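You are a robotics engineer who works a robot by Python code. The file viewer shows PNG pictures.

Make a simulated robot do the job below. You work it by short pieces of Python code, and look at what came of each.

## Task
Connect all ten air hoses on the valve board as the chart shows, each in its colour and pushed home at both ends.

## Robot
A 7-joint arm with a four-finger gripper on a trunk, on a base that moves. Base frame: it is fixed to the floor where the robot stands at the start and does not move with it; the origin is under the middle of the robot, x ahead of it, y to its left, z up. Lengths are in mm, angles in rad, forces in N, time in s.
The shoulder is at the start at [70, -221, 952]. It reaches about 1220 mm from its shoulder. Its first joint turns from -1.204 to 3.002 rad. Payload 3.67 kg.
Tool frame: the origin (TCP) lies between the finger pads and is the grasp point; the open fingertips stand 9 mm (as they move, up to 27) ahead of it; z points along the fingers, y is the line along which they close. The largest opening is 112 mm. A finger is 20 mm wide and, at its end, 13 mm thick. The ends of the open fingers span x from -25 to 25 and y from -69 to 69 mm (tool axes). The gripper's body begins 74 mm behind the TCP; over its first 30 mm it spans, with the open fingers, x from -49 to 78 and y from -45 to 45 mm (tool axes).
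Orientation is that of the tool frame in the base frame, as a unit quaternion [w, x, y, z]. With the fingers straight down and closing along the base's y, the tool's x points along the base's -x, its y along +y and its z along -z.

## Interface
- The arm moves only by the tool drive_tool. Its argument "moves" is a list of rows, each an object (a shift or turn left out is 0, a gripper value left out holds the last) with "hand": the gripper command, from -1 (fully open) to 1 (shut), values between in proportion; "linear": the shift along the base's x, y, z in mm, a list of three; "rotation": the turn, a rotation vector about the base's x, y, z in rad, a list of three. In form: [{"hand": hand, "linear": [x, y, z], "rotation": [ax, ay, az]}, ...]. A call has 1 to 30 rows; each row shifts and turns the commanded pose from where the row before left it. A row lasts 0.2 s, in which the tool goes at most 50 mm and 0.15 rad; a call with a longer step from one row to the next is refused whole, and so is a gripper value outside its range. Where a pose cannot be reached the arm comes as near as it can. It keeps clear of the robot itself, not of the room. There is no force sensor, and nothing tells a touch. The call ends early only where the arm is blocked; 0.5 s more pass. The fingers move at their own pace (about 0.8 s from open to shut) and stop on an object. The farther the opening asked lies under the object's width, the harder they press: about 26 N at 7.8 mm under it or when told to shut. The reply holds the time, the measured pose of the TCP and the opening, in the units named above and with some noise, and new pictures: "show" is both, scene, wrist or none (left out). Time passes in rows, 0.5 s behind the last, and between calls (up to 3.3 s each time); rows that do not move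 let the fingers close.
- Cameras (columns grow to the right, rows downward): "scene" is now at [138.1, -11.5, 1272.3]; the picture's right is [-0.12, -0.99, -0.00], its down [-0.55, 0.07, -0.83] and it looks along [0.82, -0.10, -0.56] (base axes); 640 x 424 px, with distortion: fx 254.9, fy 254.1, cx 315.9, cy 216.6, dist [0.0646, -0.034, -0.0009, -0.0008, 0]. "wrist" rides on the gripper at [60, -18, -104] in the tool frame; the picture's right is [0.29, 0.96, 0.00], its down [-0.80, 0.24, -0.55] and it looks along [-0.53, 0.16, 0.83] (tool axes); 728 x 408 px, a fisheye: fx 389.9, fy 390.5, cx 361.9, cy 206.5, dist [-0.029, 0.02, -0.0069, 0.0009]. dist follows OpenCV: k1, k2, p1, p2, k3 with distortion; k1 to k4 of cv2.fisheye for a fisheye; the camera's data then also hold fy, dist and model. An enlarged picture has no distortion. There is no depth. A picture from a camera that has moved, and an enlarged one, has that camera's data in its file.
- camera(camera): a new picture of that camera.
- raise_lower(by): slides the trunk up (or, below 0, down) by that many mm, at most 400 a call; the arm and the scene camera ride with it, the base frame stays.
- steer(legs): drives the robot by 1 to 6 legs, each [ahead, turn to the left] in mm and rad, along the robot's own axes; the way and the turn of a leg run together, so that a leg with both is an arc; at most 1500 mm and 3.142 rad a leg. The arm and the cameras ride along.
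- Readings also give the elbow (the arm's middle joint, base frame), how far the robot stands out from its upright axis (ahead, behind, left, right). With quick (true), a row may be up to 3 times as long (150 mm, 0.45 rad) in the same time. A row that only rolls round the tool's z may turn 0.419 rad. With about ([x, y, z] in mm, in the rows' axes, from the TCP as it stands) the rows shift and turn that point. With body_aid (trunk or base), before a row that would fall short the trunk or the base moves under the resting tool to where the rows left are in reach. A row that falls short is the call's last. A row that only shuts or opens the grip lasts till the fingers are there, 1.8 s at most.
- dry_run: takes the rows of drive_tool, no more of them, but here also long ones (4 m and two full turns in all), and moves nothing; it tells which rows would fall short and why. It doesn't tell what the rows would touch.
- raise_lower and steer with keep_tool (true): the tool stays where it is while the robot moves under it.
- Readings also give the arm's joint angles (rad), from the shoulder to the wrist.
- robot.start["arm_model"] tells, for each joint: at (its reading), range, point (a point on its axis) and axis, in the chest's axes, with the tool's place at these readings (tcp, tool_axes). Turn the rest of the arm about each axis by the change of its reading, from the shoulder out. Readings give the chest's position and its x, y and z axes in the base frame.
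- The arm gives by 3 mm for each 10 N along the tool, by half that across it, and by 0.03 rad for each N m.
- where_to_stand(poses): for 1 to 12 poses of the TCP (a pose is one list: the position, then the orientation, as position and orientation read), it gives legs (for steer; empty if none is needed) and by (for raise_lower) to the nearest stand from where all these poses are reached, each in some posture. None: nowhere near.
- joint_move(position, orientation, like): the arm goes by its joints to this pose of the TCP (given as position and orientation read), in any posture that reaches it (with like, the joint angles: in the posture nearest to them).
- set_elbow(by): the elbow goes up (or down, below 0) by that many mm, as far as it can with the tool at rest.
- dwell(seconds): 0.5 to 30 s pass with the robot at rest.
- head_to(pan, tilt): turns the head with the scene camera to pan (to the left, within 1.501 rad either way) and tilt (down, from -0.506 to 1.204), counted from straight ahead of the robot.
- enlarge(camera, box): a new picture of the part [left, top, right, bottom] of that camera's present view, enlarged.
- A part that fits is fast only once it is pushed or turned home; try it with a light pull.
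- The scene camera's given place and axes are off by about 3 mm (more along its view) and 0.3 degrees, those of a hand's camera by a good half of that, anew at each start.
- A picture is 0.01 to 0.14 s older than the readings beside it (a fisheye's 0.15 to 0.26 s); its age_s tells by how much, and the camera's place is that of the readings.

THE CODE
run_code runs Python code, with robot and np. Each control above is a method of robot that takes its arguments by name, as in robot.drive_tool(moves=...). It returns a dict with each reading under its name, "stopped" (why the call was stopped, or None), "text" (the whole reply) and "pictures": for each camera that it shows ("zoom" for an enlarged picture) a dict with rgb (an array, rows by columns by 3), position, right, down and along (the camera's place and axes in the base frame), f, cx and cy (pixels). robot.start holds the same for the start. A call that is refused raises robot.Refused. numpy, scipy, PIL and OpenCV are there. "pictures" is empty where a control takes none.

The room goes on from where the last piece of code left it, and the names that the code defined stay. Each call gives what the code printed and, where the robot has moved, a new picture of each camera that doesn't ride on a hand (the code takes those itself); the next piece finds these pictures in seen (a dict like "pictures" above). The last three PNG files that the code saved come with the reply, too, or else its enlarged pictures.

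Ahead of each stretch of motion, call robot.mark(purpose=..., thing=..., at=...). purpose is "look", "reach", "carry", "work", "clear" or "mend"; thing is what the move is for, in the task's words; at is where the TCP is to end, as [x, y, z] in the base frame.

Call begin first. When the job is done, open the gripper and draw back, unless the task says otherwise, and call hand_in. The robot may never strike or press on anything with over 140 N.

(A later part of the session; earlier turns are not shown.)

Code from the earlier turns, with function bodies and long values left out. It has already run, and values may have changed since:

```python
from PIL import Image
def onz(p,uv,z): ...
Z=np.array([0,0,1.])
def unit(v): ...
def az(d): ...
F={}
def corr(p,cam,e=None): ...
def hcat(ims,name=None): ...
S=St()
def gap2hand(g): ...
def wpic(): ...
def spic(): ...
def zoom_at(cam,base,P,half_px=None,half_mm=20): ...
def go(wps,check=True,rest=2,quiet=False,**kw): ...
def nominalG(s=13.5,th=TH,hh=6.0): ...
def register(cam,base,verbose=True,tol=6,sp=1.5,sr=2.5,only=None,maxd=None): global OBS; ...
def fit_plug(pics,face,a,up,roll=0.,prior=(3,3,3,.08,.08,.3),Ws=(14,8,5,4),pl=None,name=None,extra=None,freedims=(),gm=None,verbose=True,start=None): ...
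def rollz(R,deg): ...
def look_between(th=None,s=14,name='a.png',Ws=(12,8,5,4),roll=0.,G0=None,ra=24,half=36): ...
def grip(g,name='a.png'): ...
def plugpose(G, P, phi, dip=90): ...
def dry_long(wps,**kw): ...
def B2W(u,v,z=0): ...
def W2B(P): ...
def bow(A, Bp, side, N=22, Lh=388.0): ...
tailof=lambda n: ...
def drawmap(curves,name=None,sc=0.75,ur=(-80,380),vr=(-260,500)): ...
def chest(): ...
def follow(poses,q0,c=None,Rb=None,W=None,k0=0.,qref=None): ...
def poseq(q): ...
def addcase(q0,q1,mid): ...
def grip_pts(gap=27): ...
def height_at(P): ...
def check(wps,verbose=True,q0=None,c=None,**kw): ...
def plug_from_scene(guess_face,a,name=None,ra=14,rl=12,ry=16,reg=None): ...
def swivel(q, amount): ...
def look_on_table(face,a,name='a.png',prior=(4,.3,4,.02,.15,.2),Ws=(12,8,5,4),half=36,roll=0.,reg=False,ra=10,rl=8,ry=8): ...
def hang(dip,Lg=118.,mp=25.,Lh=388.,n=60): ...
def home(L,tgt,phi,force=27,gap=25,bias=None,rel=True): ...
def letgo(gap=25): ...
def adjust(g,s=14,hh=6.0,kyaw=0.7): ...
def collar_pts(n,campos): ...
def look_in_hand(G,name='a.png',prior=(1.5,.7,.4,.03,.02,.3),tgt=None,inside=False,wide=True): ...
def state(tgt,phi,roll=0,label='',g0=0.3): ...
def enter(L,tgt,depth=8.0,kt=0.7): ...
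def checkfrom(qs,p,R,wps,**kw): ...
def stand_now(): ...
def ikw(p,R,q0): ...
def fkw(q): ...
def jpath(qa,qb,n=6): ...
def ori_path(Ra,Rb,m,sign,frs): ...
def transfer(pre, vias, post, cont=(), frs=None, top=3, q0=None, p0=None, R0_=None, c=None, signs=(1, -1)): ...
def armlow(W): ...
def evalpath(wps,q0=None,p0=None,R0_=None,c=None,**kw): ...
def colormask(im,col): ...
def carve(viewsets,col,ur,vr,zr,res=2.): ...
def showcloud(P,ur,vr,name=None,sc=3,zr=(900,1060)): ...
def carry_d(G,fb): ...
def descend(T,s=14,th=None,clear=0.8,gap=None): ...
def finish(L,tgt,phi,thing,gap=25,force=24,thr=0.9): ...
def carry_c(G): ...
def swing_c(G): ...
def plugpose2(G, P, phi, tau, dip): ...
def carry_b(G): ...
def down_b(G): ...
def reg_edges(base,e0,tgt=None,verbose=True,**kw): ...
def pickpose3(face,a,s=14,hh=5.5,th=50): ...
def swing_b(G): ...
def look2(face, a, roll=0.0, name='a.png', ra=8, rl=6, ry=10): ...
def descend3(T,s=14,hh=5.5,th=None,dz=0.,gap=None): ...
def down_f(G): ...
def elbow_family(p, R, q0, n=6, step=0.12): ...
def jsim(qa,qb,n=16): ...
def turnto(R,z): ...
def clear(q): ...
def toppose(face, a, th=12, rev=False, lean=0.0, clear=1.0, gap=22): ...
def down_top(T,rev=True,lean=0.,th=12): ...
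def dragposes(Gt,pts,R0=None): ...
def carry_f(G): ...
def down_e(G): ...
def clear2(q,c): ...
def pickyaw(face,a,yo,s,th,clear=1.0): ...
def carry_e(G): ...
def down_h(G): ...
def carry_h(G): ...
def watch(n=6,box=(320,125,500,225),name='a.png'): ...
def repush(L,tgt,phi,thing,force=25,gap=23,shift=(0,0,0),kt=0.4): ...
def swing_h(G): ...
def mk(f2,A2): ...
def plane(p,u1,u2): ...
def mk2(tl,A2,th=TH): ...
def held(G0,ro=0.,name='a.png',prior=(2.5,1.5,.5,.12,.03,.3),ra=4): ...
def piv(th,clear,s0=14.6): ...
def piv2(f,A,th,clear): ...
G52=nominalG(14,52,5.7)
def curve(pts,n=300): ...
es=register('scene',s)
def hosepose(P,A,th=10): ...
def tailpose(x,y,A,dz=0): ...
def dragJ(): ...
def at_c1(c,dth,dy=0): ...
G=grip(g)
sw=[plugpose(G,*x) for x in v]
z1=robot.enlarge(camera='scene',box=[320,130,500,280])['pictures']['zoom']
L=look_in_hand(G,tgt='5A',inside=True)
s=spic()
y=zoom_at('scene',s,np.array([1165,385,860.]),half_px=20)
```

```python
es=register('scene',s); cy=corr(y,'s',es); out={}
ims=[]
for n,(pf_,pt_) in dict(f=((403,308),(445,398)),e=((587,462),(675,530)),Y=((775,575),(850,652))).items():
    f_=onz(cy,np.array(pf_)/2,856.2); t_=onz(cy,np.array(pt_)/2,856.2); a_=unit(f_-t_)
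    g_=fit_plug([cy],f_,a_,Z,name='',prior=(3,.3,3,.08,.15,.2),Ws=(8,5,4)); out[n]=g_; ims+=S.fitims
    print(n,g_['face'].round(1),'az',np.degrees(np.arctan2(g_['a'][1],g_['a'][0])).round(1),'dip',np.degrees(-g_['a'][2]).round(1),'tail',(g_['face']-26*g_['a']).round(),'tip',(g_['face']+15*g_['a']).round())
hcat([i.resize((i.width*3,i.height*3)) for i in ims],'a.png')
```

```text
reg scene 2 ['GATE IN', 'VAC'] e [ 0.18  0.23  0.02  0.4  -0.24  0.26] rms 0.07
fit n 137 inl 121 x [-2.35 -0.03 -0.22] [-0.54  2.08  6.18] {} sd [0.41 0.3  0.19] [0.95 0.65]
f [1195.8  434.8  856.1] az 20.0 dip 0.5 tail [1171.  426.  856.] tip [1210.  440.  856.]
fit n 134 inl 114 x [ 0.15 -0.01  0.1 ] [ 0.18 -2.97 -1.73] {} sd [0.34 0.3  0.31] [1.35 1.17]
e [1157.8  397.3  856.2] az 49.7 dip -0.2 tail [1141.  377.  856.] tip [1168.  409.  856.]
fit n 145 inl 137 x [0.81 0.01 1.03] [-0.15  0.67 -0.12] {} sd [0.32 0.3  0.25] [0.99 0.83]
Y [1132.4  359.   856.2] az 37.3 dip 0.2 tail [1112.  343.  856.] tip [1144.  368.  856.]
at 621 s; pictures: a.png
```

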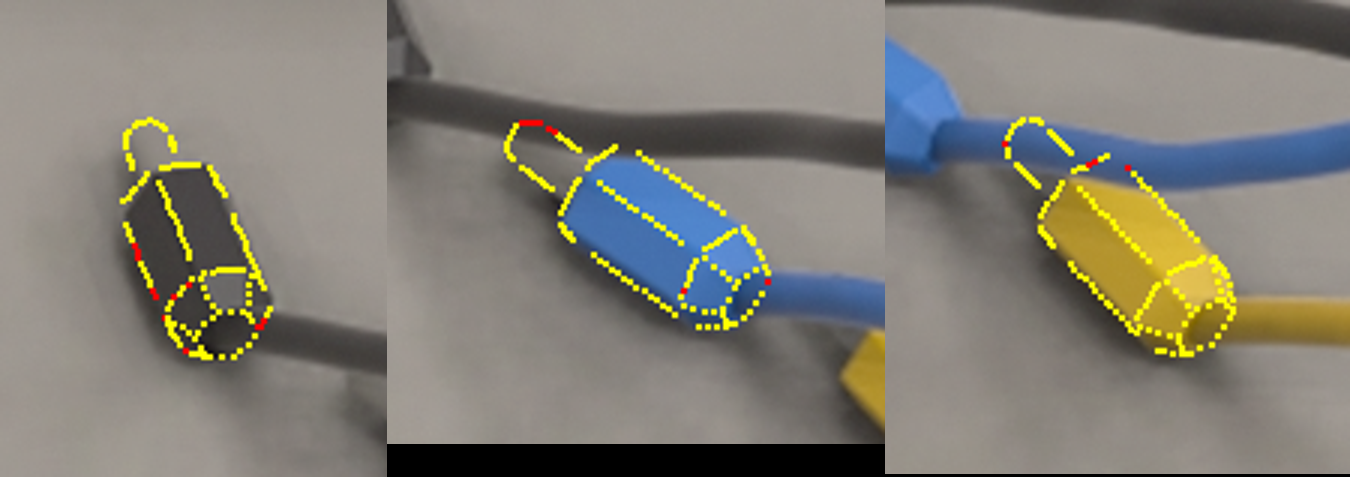

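```python
gf=out['f']; fF,aF=gf['face'],unit(gf['a']*[1,1,0])
pk=pickyaw(fF,aF,10,13,52)
def swing(G_,f0,A0,tgt,phi,vias):
    return [plugpose(G_,*x) for x in [(f0+az(A0)*-10+[0,0,45],A0,5)]+vias+[(F[tgt]+[0,0,24],phi,90)]]
viasF=[((1110,370,1020),375,38),((1000,270,1140),335,66),((865,160,1165),298,84),((740,100,1090),283,90),((706,108,990),280,90)]
swF=swing(G52,fF,390,'GATE IN',280,viasF)
pre=[(S.p+[-3,-6,60],S.R),(S.p+[10,-12,160],S.R)]
w_=transfer(pre,[(960,230,1190),(1100,370,1110)],[(pk[0]+[-5,0,110],pk[1]),(pk[0]+[0,0,50],pk[1])],cont=[[pk]+swF],top=4)
print(dry_long(w_+[pk]+swF))
```

```text
74 1 [ 0.75  0.28 -0.59] [1.59 0.61 1.09 1.64 0.49 0.55 1.4 ] {'rows': 29, 'miss': 0.1, 'chart': 135, 'low': 43, 'mar': 0.13, 'dq': 0.12, 'elbow': [816, -32, 1293]} [{'rows': 26, 'miss': 0.1, 'chart': 118, 'low': 10, 'mar': 0.22, 'dq': 0.3, 'elbow': [343, -323, 1209]}]
74 1 None [1.6  0.61 1.07 1.64 0.48 0.54 1.42] {'rows': 29, 'miss': 0.1, 'chart': 135, 'low': 50, 'mar': 0.13, 'dq': 0.12, 'elbow': [817, -30, 1298]} [{'rows': 26, 'miss': 0.1, 'chart': 118, 'low': 12, 'mar': 0.22, 'dq': 0.31, 'elbow': [338, -320, 1192]}]
76 1 [ 0.27  0.41 -0.87] [1.62 0.6  1.04 1.64 0.47 0.53 1.45] {'rows': 29, 'miss': 0.1, 'chart': 135, 'low': 51, 'mar': 0.13, 'dq': 0.17, 'elbow': [818, -27, 1305]} [{'rows': 26, 'miss': 0.1, 'chart': 118, 'low': 13, 'mar': 0.22, 'dq': 0.33, 'elbow': [331, -313, 1166]}]
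76 1 [ 0.61  0.53 -0.59] [1.54 0.63 1.16 1.64 0.52 0.57 1.32] {'rows': 29, 'miss': 0.1, 'chart': 135, 'low': 39, 'mar': 0.13, 'dq': 0.12, 'elbow': [811, -41, 1272]} [{'rows': 26, 'miss': 0.1, 'chart': 118, 'low': 5, 'mar': 0.22, 'dq': 0.28, 'elbow': [356, -328, 1246]}]
(60, 2, 'every row is in reach')
at 621 s; pictures: scene
```

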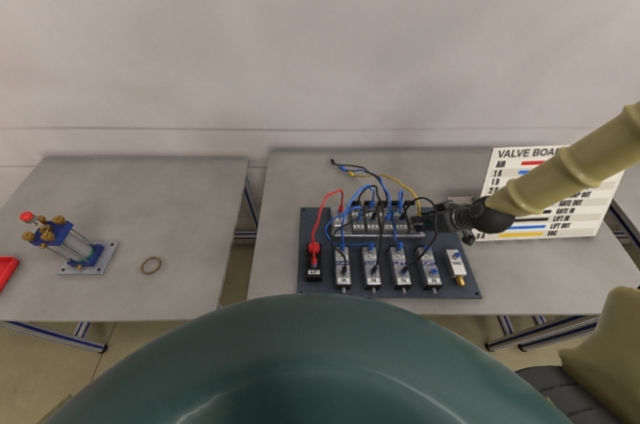

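```python
for sg in (1,-1):
    ww=transfer(pre,[(960,230,1190),(1100,370,1110)],[(pk[0]+[-5,0,110],pk[1]),(pk[0]+[0,0,50],pk[1])],cont=[[pk]+swF],top=1,signs=(sg,))
    c0,q0_,i0=evalpath(ww); c1_,q1,i1=evalpath([pk]+swF,q0_[-1],*ww[-1]); print(np.round(q0_[::5],2)); print(np.round(q1[::3],2),np.round(q1[-1],2))
    if sg==1: wA=ww
    else: wB=ww
```

```text
74 1 [ 0.75  0.28 -0.59] [1.59 0.61 1.09 1.64 0.49 0.55 1.4 ] {'rows': 29, 'miss': 0.1, 'chart': 135, 'low': 43, 'mar': 0.13, 'dq': 0.12, 'elbow': [816, -32, 1293]} [{'rows': 26, 'miss': 0.1, 'chart': 118, 'low': 10, 'mar': 0.22, 'dq': 0.3, 'elbow': [343, -323, 1209]}]
[[ 2.43  0.62 -0.16  2.35 -0.44  0.4  -0.62]
 [ 2.8   0.56 -0.18  2.39 -0.28  0.16 -0.43]
 [ 2.76  0.53  0.06  2.35  0.16  0.35 -0.02]
 [ 2.45  0.63  0.41  2.21  0.4   0.59  0.39]
 [ 2.08  0.66  0.76  1.99  0.49  0.67  0.86]
 [ 1.74  0.64  1.03  1.74  0.57  0.59  1.3 ]]
[[1.56 0.61 1.09 1.63 0.46 0.54 1.41]
 [1.78 0.56 0.91 1.67 0.95 0.57 1.23]
 [1.97 0.54 0.9  1.66 1.65 0.89 0.9 ]
 [2.05 0.61 0.93 1.66 1.96 1.16 1.01]
 [2.13 0.73 0.91 1.69 2.2  1.34 1.24]
 [2.25 1.   0.85 1.86 2.32 1.33 1.52]
 [2.38 1.35 0.76 2.06 2.28 1.31 1.81]
 [2.4  1.76 0.74 2.26 2.06 1.37 1.98]
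 [2.31 1.82 0.57 2.28 1.88 1.19 1.91]] [2.3  1.81 0.53 2.27 1.87 1.15 1.9 ]
76 -1 [ 0.14  0.81 -0.57] [ 2.04 -0.13  0.02  1.64 -0.5   0.56 -2.85] {'rows': 32, 'miss': 0.1, 'chart': 116, 'low': 105, 'mar': 0.13, 'dq': 0.21, 'elbow': [810, 308, 1502]} [{'rows': 26, 'miss': 0.1, 'chart': 118, 'low': 66, 'mar': 0.09, 'dq': 0.23, 'elbow': [574, -200, 1560]}]
[[ 2.42  0.62 -0.16  2.35 -0.44  0.4  -0.62]
 [ 2.83  0.71 -0.17  2.33 -0.53 -0.05 -0.65]
 [ 2.6   1.1   0.35  2.1  -0.63 -0.54 -1.17]
 [ 2.13  1.06  0.84  1.92 -0.52 -0.59 -1.95]
 [ 1.88  0.91  1.05  1.78 -0.68 -0.45 -2.53]
 [ 2.09  0.53  0.56  1.74 -1.04  0.07 -2.55]
 [ 2.07 -0.13  0.02  1.66 -0.51  0.55 -2.85]]
[[ 2.01 -0.13  0.01  1.63 -0.49  0.57 -2.86]
 [ 2.13 -0.07  0.08  1.67 -0.6   0.26 -2.77]
 [ 2.27  0.09  0.25  1.66 -0.57 -0.39 -2.74]
 [ 2.37  0.17  0.26  1.66 -0.39 -0.75 -2.62]
 [ 2.46  0.26  0.19  1.69 -0.21 -1.   -2.45]
 [ 2.61  0.42  0.05  1.86 -0.07 -1.02 -2.29]
 [ 2.78  0.58 -0.17  2.06  0.02 -0.94 -2.2 ]
 [ 2.88  0.72 -0.42  2.26  0.01 -0.74 -2.25]
 [ 2.67  0.87 -0.39  2.28 -0.04 -0.49 -2.31]] [ 2.62  0.89 -0.37  2.27 -0.05 -0.47 -2.32]
at 621 s; pictures: none, as the robot has not moved
```

```python
robot.mark(purpose='reach',thing='black hose 3B - GATE IN, loose plug',at=pk[0].tolist())
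ww=[tuple(x[:2])+((gap2hand(26),) if i>=2 else ()) for i,x in enumerate(wA)]
go(ww)
T=look_on_table(fF,aF,ra=10,rl=8,ry=12,half=45)
s=spic(); y=zoom_at('scene',s,np.array([1120,370,900.]),half_px=40); cy=corr(y,'s',es); Image.fromarray(y['rgb']).point(lambda v:int(255*(v/255)**0.75)).save('b.png')
```

```text
t 628.3 pos [1178.9, 427.5, 939.6] err [0.1 0.3 2.7] [-0.12 -4.01  0.2 ] gap 26.0 q [1.59 0.61 1.09 1.65 0.49 0.55 1.4 ] elbow [814.7, -30.9, 1295.4] chest z 1301.3
fit n 152 inl 122 x [ 0.35 -0.13 -0.52] [0.59 0.14 5.09] {} sd [0.11 0.28 0.05] [0.57 0.21]
face [1195.13  434.83  856.05] az 19.9 dip -0.6 tool-cmd [-0.8   2.12  2.37] [-2.02 -2.6  -0.72]
at 628 s; pictures: scene, a.png, b.png
```

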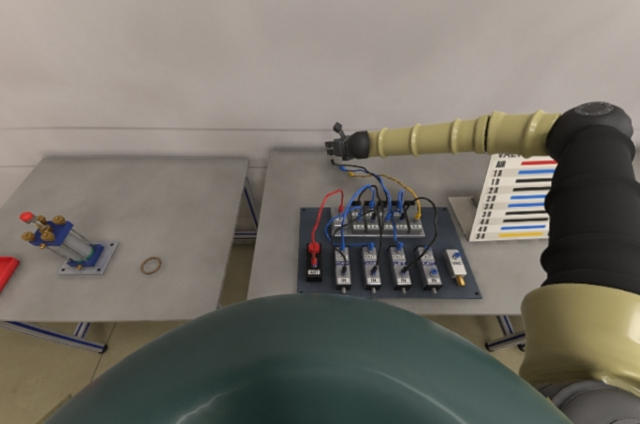

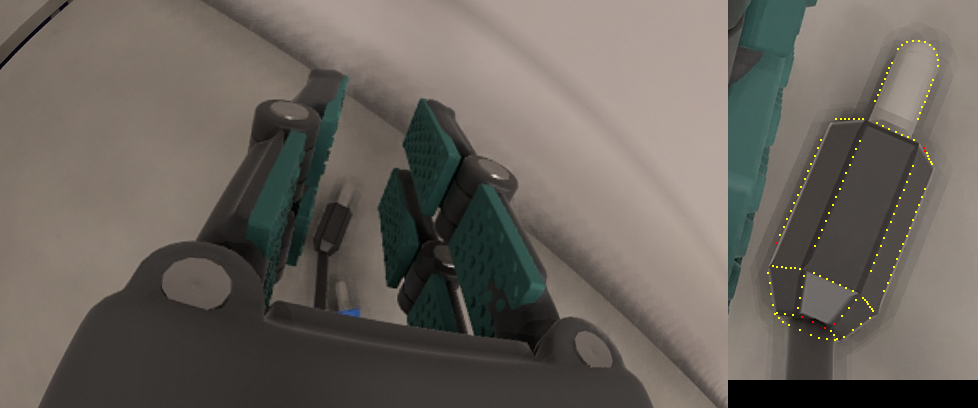

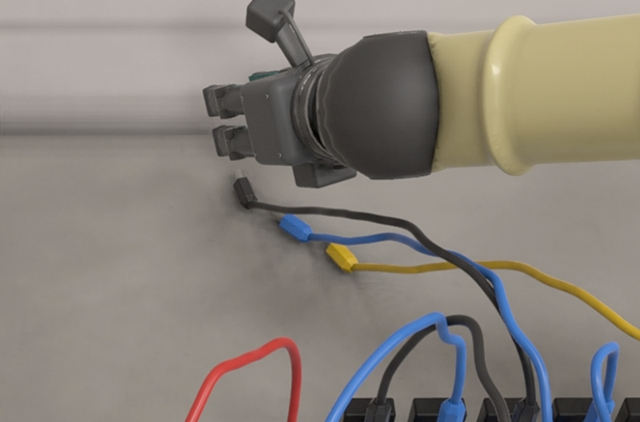

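```python
g=T['g']; eb=T['tp']-S.p; eR=T['tR']@S.R.T; TH=52
pk=pickyaw(g['face'],g['a'],7,12.8,52,clear=1.0); S.hand=gap2hand(22)
go([(pk[0]-eb,eR.T@pk[1])],v=20,acc=7)
g=look_between(s=13.5,ra=10)
w=wpic(); Image.fromarray(w['rgb']).point(lambda v:int(255*(v/255)**0.75)).save('b.png')
```

```text
t 629.8 pos [1178.6, 426.7, 887.3] err [-0.26  1.13  2.77] [-2.28 -1.24 -5.05] gap 21.9 q [1.49 0.59 1.13 1.6  0.39 0.6  1.47] elbow [816.2, -23.4, 1253.1] chest z 1301.3
fit n 158 inl 138 x [ 0.61 -2.32 -0.03] [ 1.64 -0.12 -2.61] {} sd [0.24 0.53 0.05] [0.61 0.17]
s 15.1  axis over C1 3.2  y -0.2  th 50.3  yaw 7.9  C2 under face 16.5  C1 z 850.4
at 630 s; pictures: scene, a.png, b.png
```

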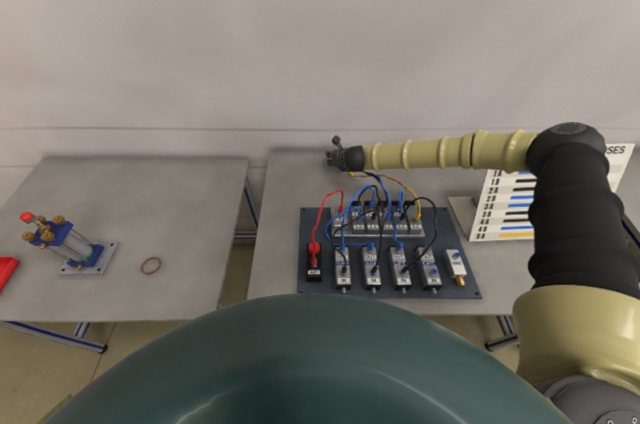

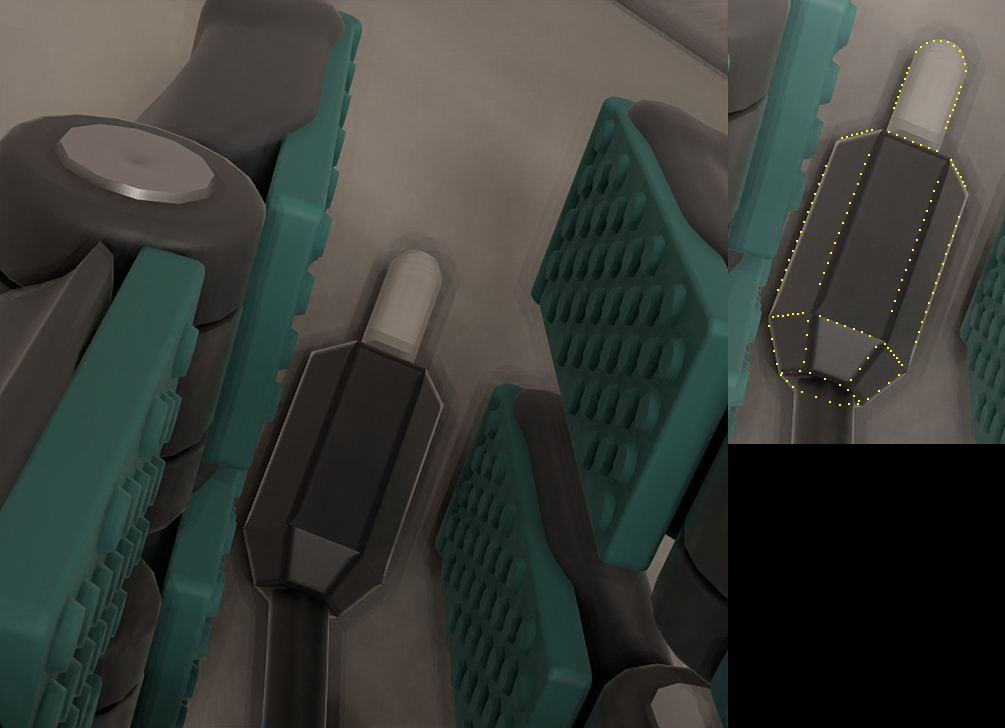

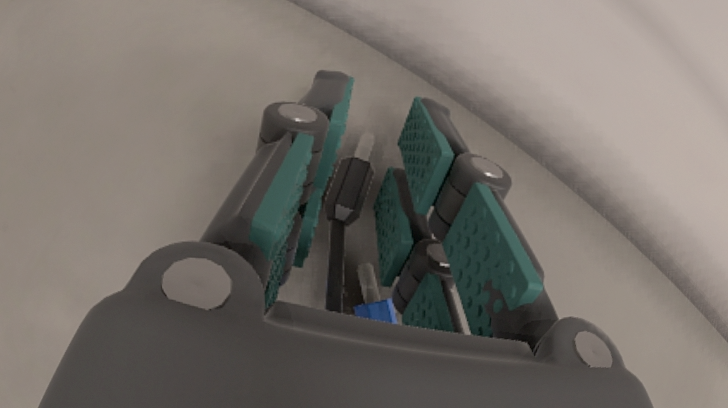

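```python
g['hh']=4.5; g['s']=14.3
adjust(g,14.0,5.7,kyaw=0.7)
g['face']=nominalG(14,51,5.5)['face']; g['a']=nominalG(14,51,5.5)['a']
G=grip(g); print(np.degrees(G['a'][1]))
fnow=S.p+S.R@G['face']; A0=np.degrees(np.arctan2(*(S.R@G['a'])[1::-1]))+360
swF=swing(G,fnow,A0,'GATE IN',280,viasF); c3,q3,i3=evalpath(swF); print(i3,q3[-1],dry_long(swF))
```

```text
t 630.9 pos [1178.6, 428.3, 887.0] err [-0.07  1.5   3.66] [ 0.26 -0.7   1.34] gap 21.9 q [1.47 0.58 1.15 1.61 0.38 0.7  1.53] elbow [819.5, -16.4, 1241.1] chest z 1301.4
t 631.9 pos [1178.3, 428.2, 886.7] err [-0.37  1.4   3.36] [-1.75 -4.73 -2.48] gap 15.2 q [1.47 0.58 1.16 1.61 0.37 0.7  1.54] elbow [819.7, -16.0, 1243.0] chest z 1301.3
fit n 92 inl 63 x [ 0.16 -0.55 -0.06] [0.13 0.82 3.59] {} sd [0.2  0.52 0.11] [0.56 0.22]
s 15.2 hh 4.9 y 0.5 th 50.9 C2 under 16.4
0.8197811961029626
{'rows': 25, 'miss': 0.1, 'chart': 116, 'low': -4, 'mar': 0.22, 'dq': 0.3, 'elbow': [355, -329, 1252]} [2.   1.74 0.77 2.27 1.94 1.05 1.83] (28, 1, 'every row is in reach')
at 632 s; pictures: scene, a.png
```

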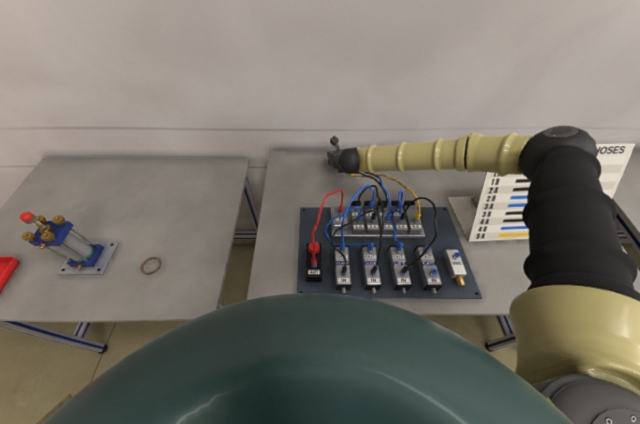

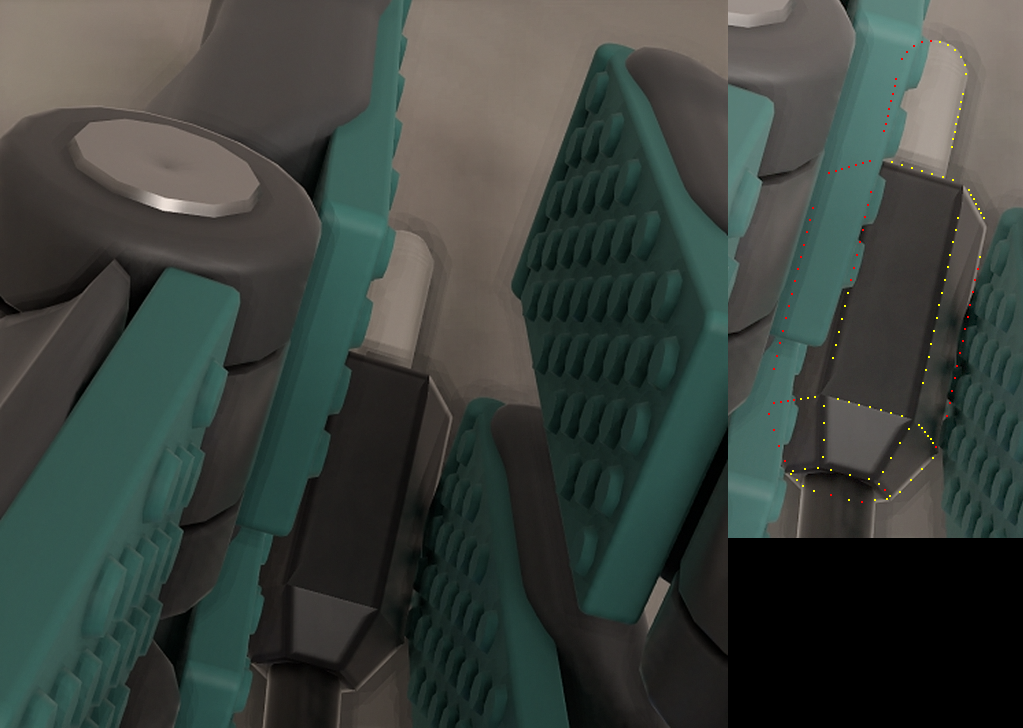

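```python
viasF=[((1110,378,1020),372,38),((1000,285,1140),335,66),((875,205,1175),300,84),((750,115,1110),284,90),((707,108,995),280,90)]
swF=swing(G,fnow,A0,'GATE IN',280,viasF); c3,q3,i3=evalpath(swF); print(i3,q3[-1])
robot.mark(purpose='carry',thing='black hose 3B - GATE IN',at=swF[-1][0].tolist())
go(swF,v=38)
L=look_in_hand(G,tgt='GATE IN',prior=(1.5,1.2,.5,.05,.05,.3))
z1=robot.enlarge(camera='scene',box=[310,140,500,300])['pictures']['zoom']; Image.fromarray(z1['rgb']).point(lambda v:int(255*(v/255)**0.8)).resize((1280,844),Image.LANCZOS).save('b.png')
```

```text
{'rows': 25, 'miss': 0.1, 'chart': 133, 'low': -3, 'mar': 0.22, 'dq': 0.3, 'elbow': [356, -329, 1256]} [1.96 1.73 0.8  2.27 1.95 1.04 1.83]
t 638.5 pos [708.3, 82.3, 959.0] err [-1.56  0.68  2.83] [-2.75  2.9   4.77] gap 15.2 q [1.94 1.73 0.83 2.27 1.95 1.05 1.83] elbow [353.1, -324.9, 1257.5] chest z 1301.5
edges ['LIFT OUT 28/34', 'GATE IN 31/35', 'GATE OUT 38/57', '5A 20/30'] e [ 0.67 -1.16  1.05  0.13 -1.26  0.34]
fit n 84 inl 70 x [ 0.19 -0.52 -0.05] [ 1.27 -0.77  1.13] {} sd [0.2 0.5 0.1] [0.66 0.24]
holes 1 tool-cmd [-1.26  0.33  3.62] [-1.9   3.76  5.04] | tilt [ 0.77 -1.22] th 49.6
tip - hole [-1.19  0.32 15.2 ] face above collar 27.39
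at 639 s; pictures: scene, a.png, b.png
```

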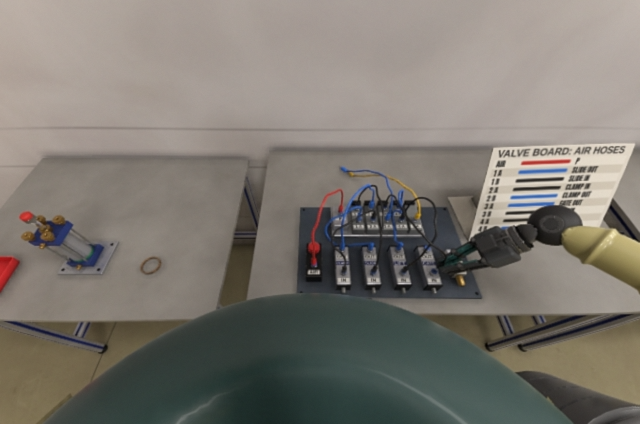

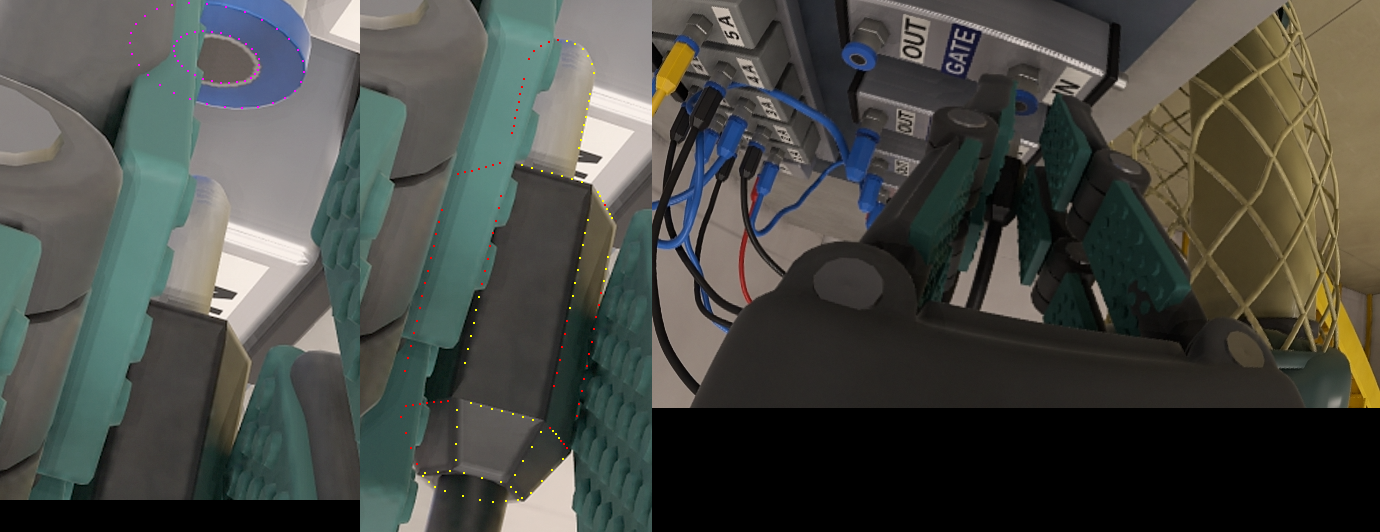

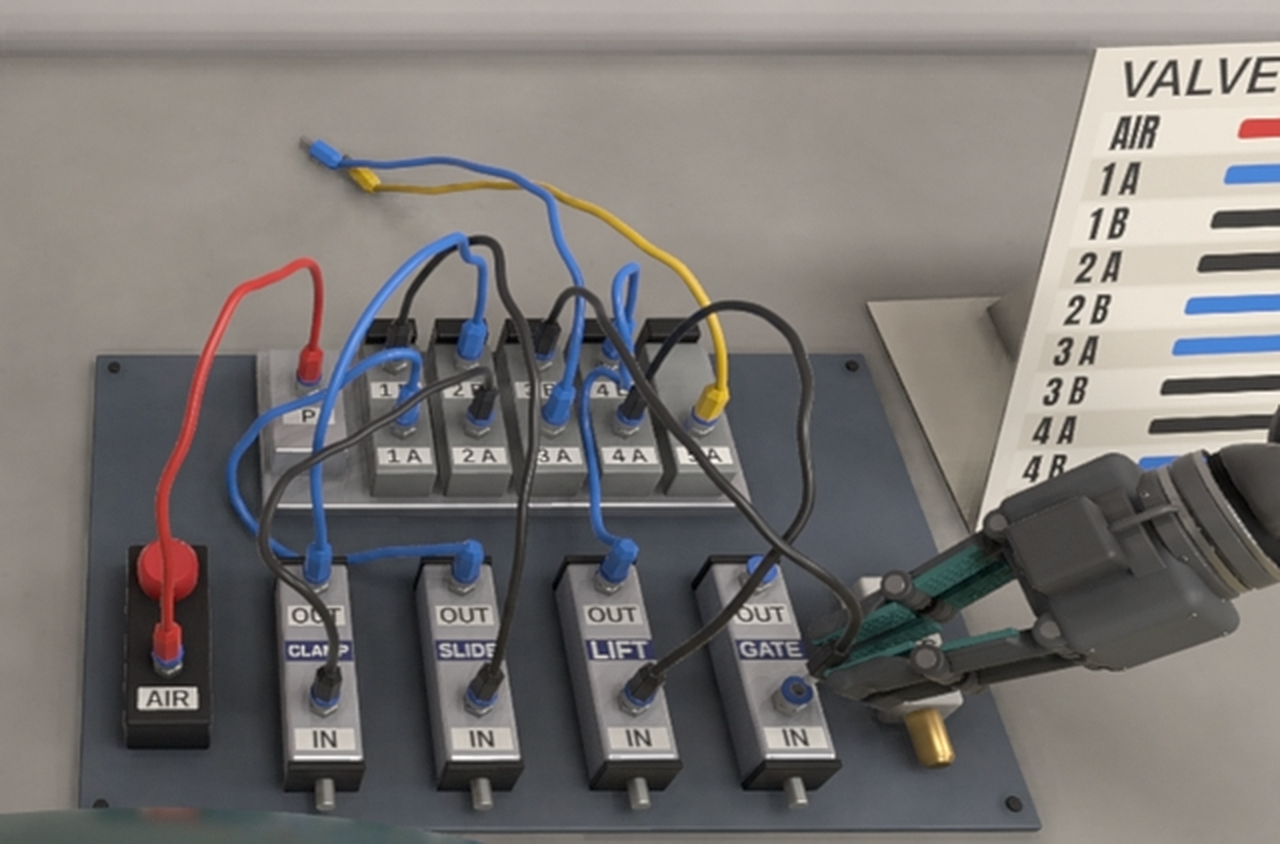

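```python
G['a']=L['g']['a']; G['roll']=L['g']['roll']
robot.mark(purpose='work',thing='black hose 3B - GATE IN, push the plug home',at=(S.p-[0,0,27]).tolist())
enter(L,'GATE IN'); L=look_in_hand(G,tgt='GATE IN',inside=True)
```

```text
t 640.1 pos [709.7, 82.4, 940.8] err [-1.66  1.58  4.55] [1.11 4.89 6.97] gap 15.2 q [1.93 1.71 0.79 2.24 1.97 1.   1.78] elbow [366.6, -327.4, 1261.3] chest z 1301.6
edges ['LIFT OUT 29/32', 'GATE IN 24/27', 'GATE OUT 44/57', '4A 20/31', '5A 21/29'] e [ 0.42 -0.97  0.7  -0.31 -0.67  2.93]
fit n 72 inl 62 x [ 0.01 -0.07 -0.21] [-1.37  0.14 -0.09] {} sd [0.18 0.46 0.09] [0.75 0.26]
holes 1 tool-cmd [-1.16  0.86  4.62] [1.9  5.89 5.8 ] | tilt [-0.28  1.17] th 51.0
tip - hole [-0.08  0.94 -2.88] face above collar 9.32
at 640 s; pictures: scene, a.png
```

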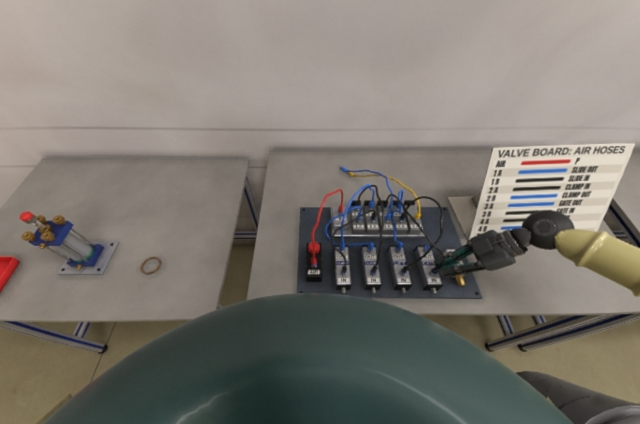

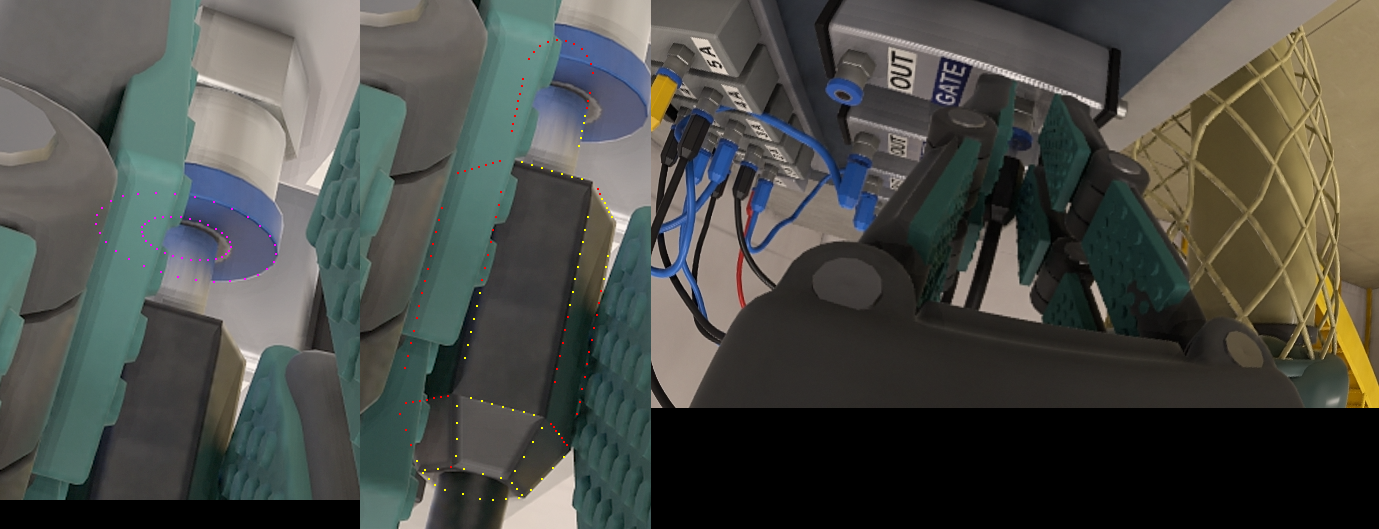

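```python
finish(L,'GATE IN',280,'black hose 3B - GATE IN',gap=23,force=24,thr=0.6)
s=spic(); y=zoom_at('scene',s,np.array([1140,370,860.]),half_px=18); cy=corr(y,'s',es); Image.fromarray(y['rgb']).point(lambda v:int(255*(v/255)**0.75)).resize((1280,844),Image.LANCZOS).save('b.png')
```

```text
t 641.5 pos [708.8, 82.9, 931.0] err [-2.28  0.56  8.71] [17.21  6.04  5.89] gap 15.2 q [1.92 1.7  0.77 2.24 1.97 0.98 1.78] elbow [372.2, -326.0, 1263.5] chest z 1300.5
push gap -0.23 inl 64 tool-cmd [-1.06  0.64  8.58] rot [18.8   5.91  6.73] face in tool [-10.95  -0.01  34.08]
t 642.6 pos [709.2, 83.7, 929.8] err [-1.58  1.9   3.39] [1.76 3.11 4.63] gap 22.8 q [1.92 1.7  0.77 2.24 1.97 0.98 1.78] elbow [372.0, -326.3, 1264.7] chest z 1301.0
released gap -0.05 inl 101 tool-cmd [-0.7   1.32  3.23] rot [3.37 4.26 3.14] face in tool [-11.73   0.52  33.03]
at 643 s; pictures: scene, a.png, b.png
```

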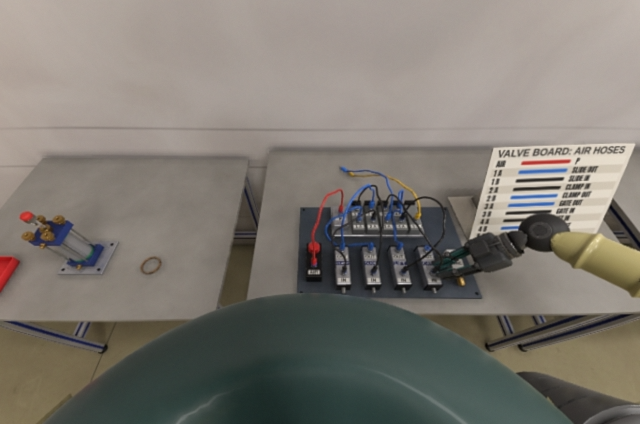

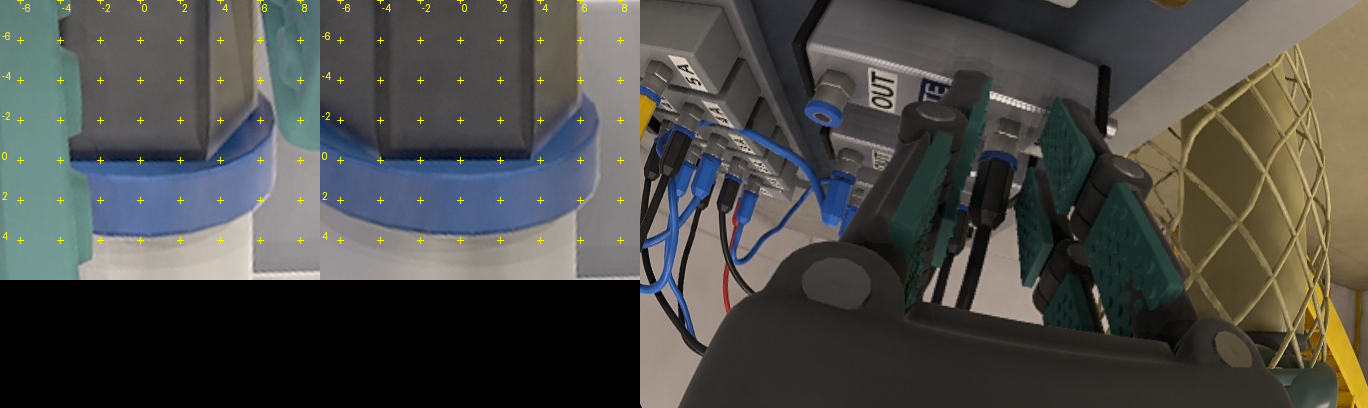

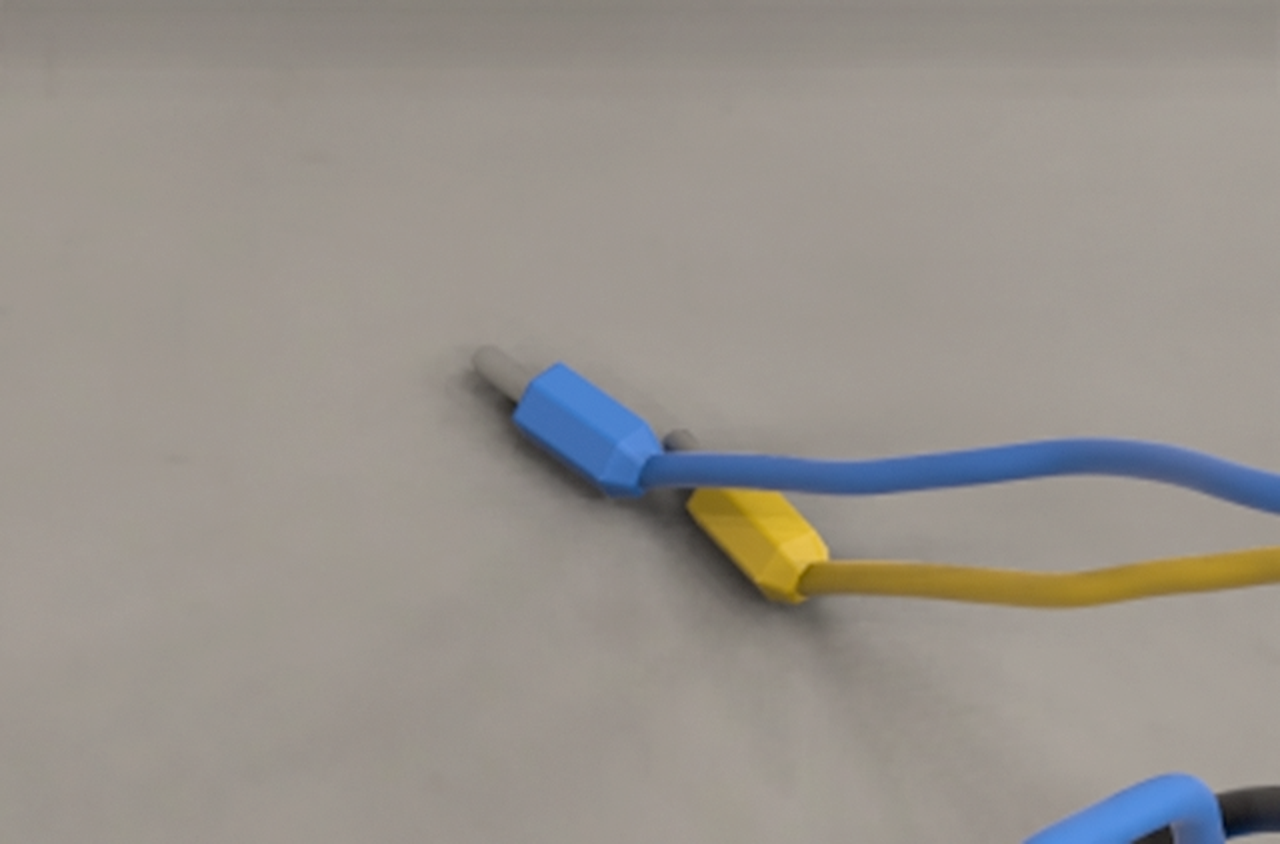

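```python
ims=[]
for n,(pf_,pt_) in dict(e=((540,392),(640,470)),Y=((722,495),(803,578))).items():
    f_=onz(cy,np.array(pf_)/2,856.2); t_=onz(cy,np.array(pt_)/2,856.2); a_=unit(f_-t_)
    g_=fit_plug([cy],f_,a_,Z,name='',prior=(3,.3,3,.08,.15,.2),Ws=(8,5,4)); out[n]=g_
    print(n,g_['face'].round(1),'az',np.degrees(np.arctan2(g_['a'][1],g_['a'][0])).round(1),'tail',(g_['face']-26*g_['a']).round(),'tip',(g_['face']+15*g_['a']).round())
fE,aE=out['e']['face'],unit(out['e']['a']*[1,1,0])
pk=pickyaw(fE,aE,-5,13,52); AE=np.degrees(np.arctan2(aE[1],aE[0]))-5+360
viasE=[((1080,340,1020),385,36),((985,265,1150),345,64),((875,165,1200),305,84),((790,70,1130),284,90),((782,85,1010),280,90),((779,115,965),279,90)]
swE=swing(G52,fE,AE,'GATE OUT',278,viasE)
ret=[(S.p+[-6,-36,34],S.R),(S.p+[-10,-75,100],S.R)]
wE=transfer(ret,[(740,60,1180),(930,220,1210),(1070,335,1110)],[(pk[0]+[-5,0,110],pk[1]),(pk[0]+[0,0,50],pk[1])],cont=[[pk]+swE],top=3)
print(dry_long(wE+[pk]+swE))
z1=robot.enlarge(camera='scene',box=[330,170,490,290])['pictures']['zoom']; Image.fromarray(z1['rgb']).point(lambda v:int(255*(v/255)**0.8)).resize((1280,844),Image.LANCZOS).save('b.png')
```

```text
fit n 142 inl 126 x [-0.9  -0.01 -0.14] [-0.2  -2.45 -2.16] {} sd [0.29 0.3  0.29] [1.03 1.  ]
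e [1152.   391.1  856.2] az 48.8 tail [1135.  372.  856.] tip [1162.  402.  856.]
fit n 143 inl 131 x [1.26 0.01 0.4 ] [-0.34  0.37 -0.  ] {} sd [0.3  0.3  0.24] [0.85 0.72]
Y [1132.5  359.2  856.1] az 37.7 tail [1112.  343.  856.] tip [1144.  368.  856.]
81 -1 None [1.56 0.78 1.14 1.72 0.71 0.34 0.94] {'rows': 24, 'miss': 0.1, 'chart': 111, 'low': 26, 'mar': 0.21, 'dq': 0.19, 'elbow': [773, -106, 1280]} [{'rows': 28, 'miss': 0.1, 'chart': 86, 'low': -13, 'mar': 0.36, 'dq': 0.23, 'elbow': [444, -321, 1295]}]
84 -1 [ 0.46  0.36 -0.81] [1.58 0.77 1.1  1.72 0.68 0.33 1.  ] {'rows': 24, 'miss': 0.1, 'chart': 112, 'low': 28, 'mar': 0.1, 'dq': 0.12, 'elbow': [776, -102, 1289]} [{'rows': 28, 'miss': 0.1, 'chart': 86, 'low': -12, 'mar': 0.31, 'dq': 0.24, 'elbow': [447, -321, 1304]}]
84 -1 [ 0.09  0.4  -0.91] [1.49 0.8  1.23 1.72 0.77 0.38 0.83] {'rows': 24, 'miss': 0.1, 'chart': 108, 'low': 22, 'mar': 0.22, 'dq': 0.21, 'elbow': [767, -113, 1258]} [{'rows': 28, 'miss': 0.1, 'chart': 86, 'low': -16, 'mar': 0.36, 'dq': 0.19, 'elbow': [442, -322, 1291]}]
(55, 2, 'every row is in reach')
at 643 s; pictures: scene, b.png
```

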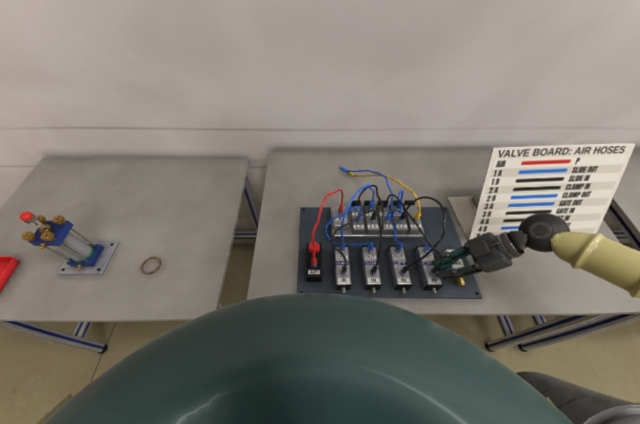

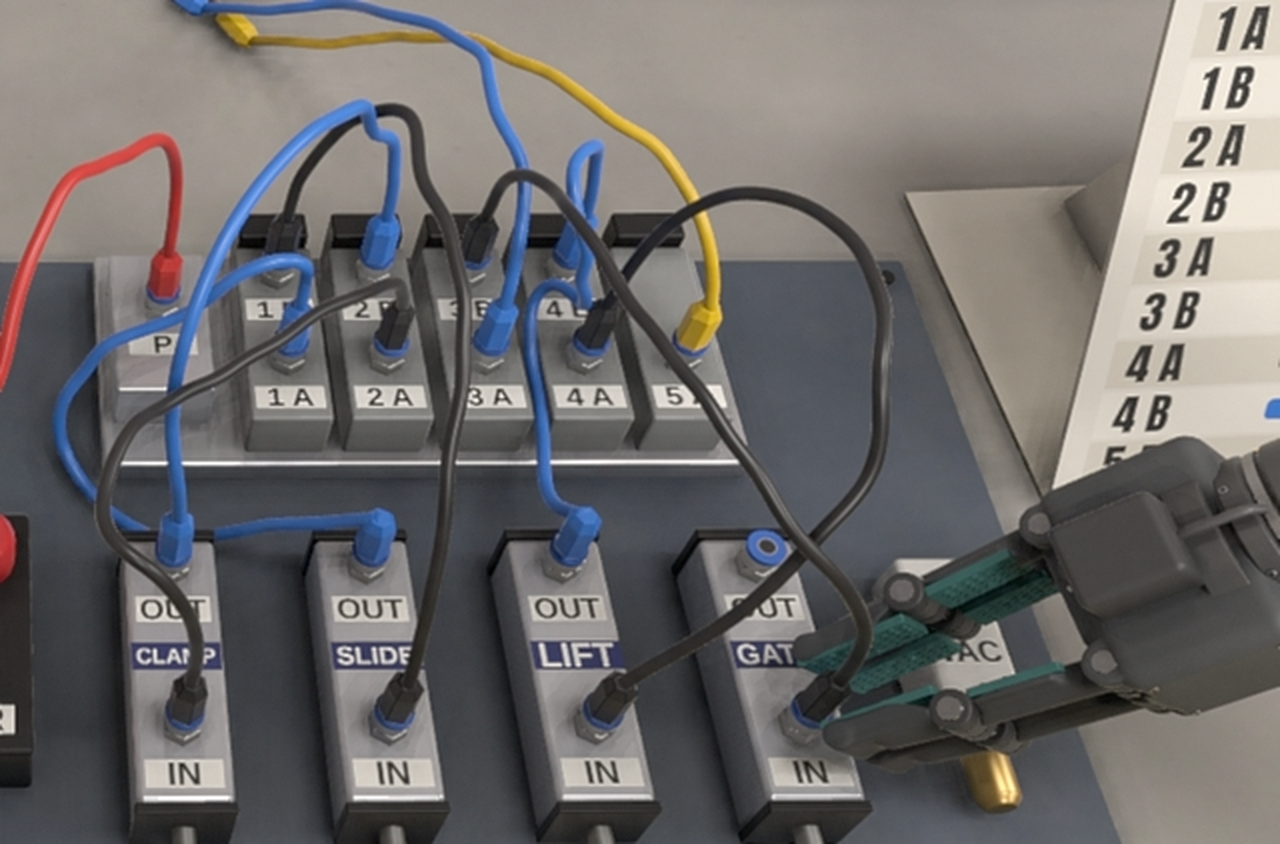

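```python
robot.mark(purpose='reach',thing='blue hose 3A - GATE OUT, loose plug',at=pk[0].tolist())
ww=[tuple(x[:2])+((gap2hand(26),) if i>=2 else ()) for i,x in enumerate(wE)]
go(ww)
T=look_on_table(fE,aE,ra=10,rl=8,ry=12,half=45)
z1=robot.enlarge(camera='scene',box=[310,140,500,300])['pictures']['zoom']; Image.fromarray(z1['rgb']).point(lambda v:int(255*(v/255)**0.8)).resize((1280,844),Image.LANCZOS).save('b.png')
```

```text
t 648.3 pos [1140.8, 380.8, 938.2] err [1.58 3.32 1.3 ] [ 5.14 -0.32 -3.73] gap 26.9 q [1.57 0.77 1.12 1.71 0.7  0.34 0.96] elbow [776.2, -102.1, 1280.7] chest z 1299.2
fit n 156 inl 154 x [-0.28  0.04 -0.34] [ 0.31 -0.56  2.47] {} sd [0.09 0.28 0.06] [0.6  0.21]
face [1149.92  391.27  856.25] az 49.4 dip -0.3 tool-cmd [0.98 3.74 1.73] [ 2.63 -0.43 -1.66]
at 648 s; pictures: scene, a.png, b.png
```

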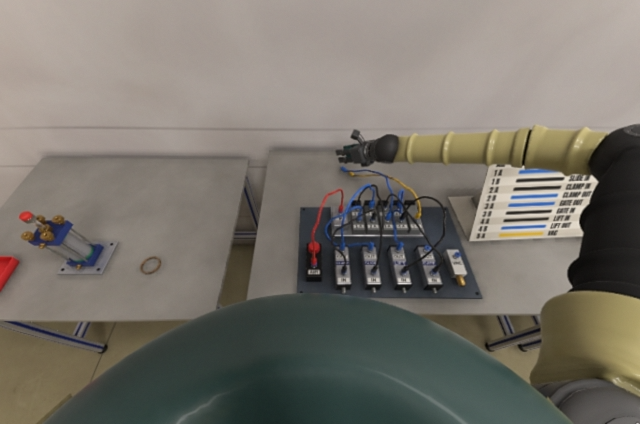

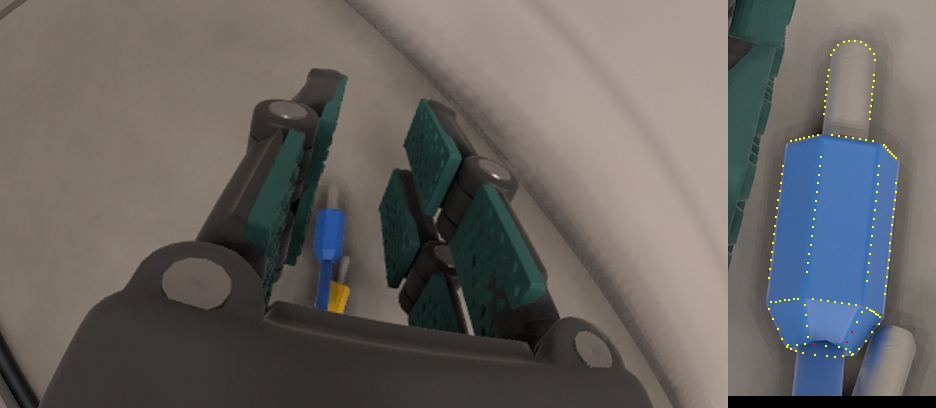

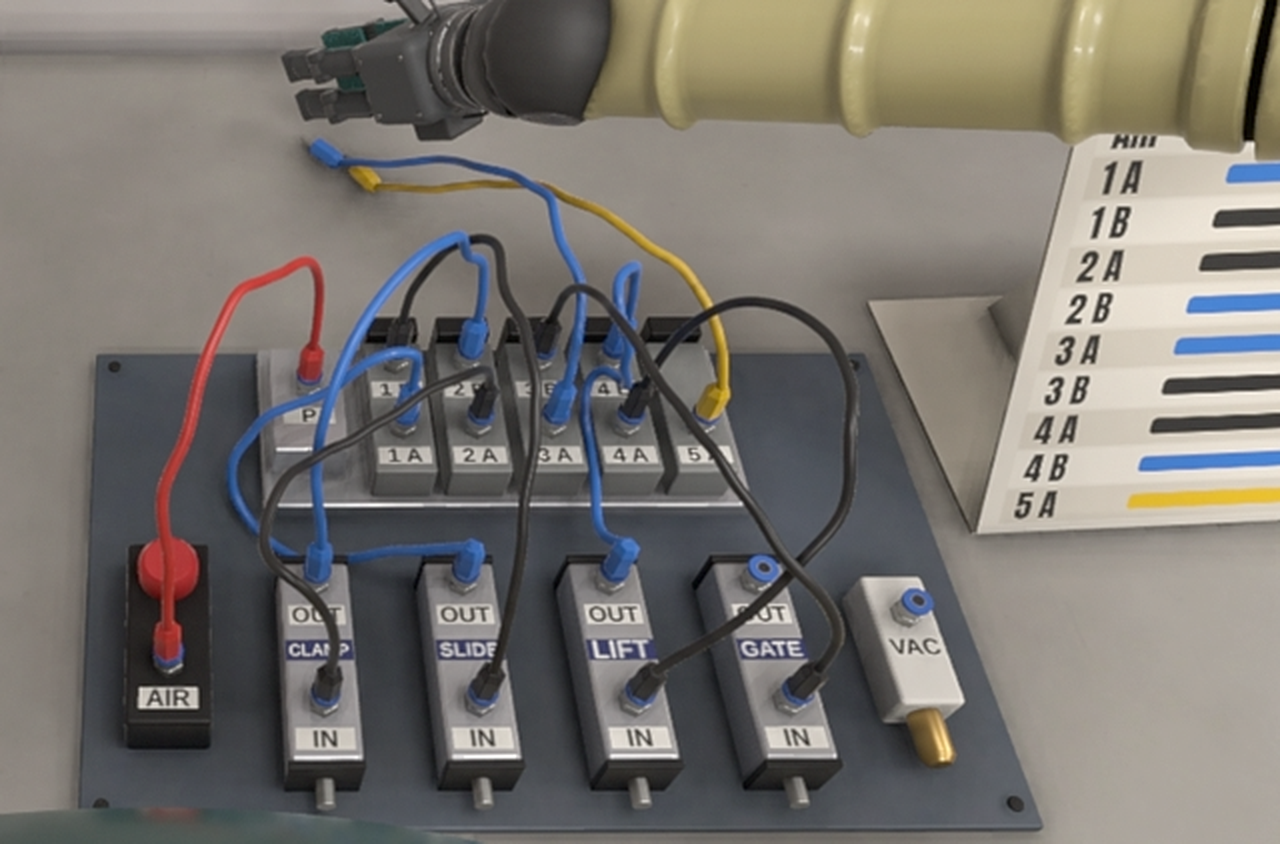

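```python
g=T['g']; eb=T['tp']-S.p; eR=T['tR']@S.R.T; TH=52
pk=pickyaw(g['face'],g['a'],-2,12.5,52,clear=1.0); S.hand=gap2hand(22)
go([(pk[0]-eb,eR.T@pk[1])],v=20,acc=7)
g=look_between(s=13,ra=10)
```

```text
t 649.8 pos [1137.0, 375.9, 887.8] err [0.11 2.04 2.63] [ 0.22  0.26 -3.63] gap 22.0 q [1.52 0.75 1.09 1.66 0.67 0.25 0.93] elbow [776.7, -96.8, 1259.2] chest z 1299.2
fit n 143 inl 122 x [ 0.58 -1.69 -0.08] [-0.05 -1.28  2.43] {} sd [0.25 0.53 0.08] [0.57 0.19]
s 17.6  axis over C1 4.0  y -0.3  th 52.0  yaw -1.3  C2 under face 13.2  C1 z 851.9
at 650 s; pictures: scene, a.png
```

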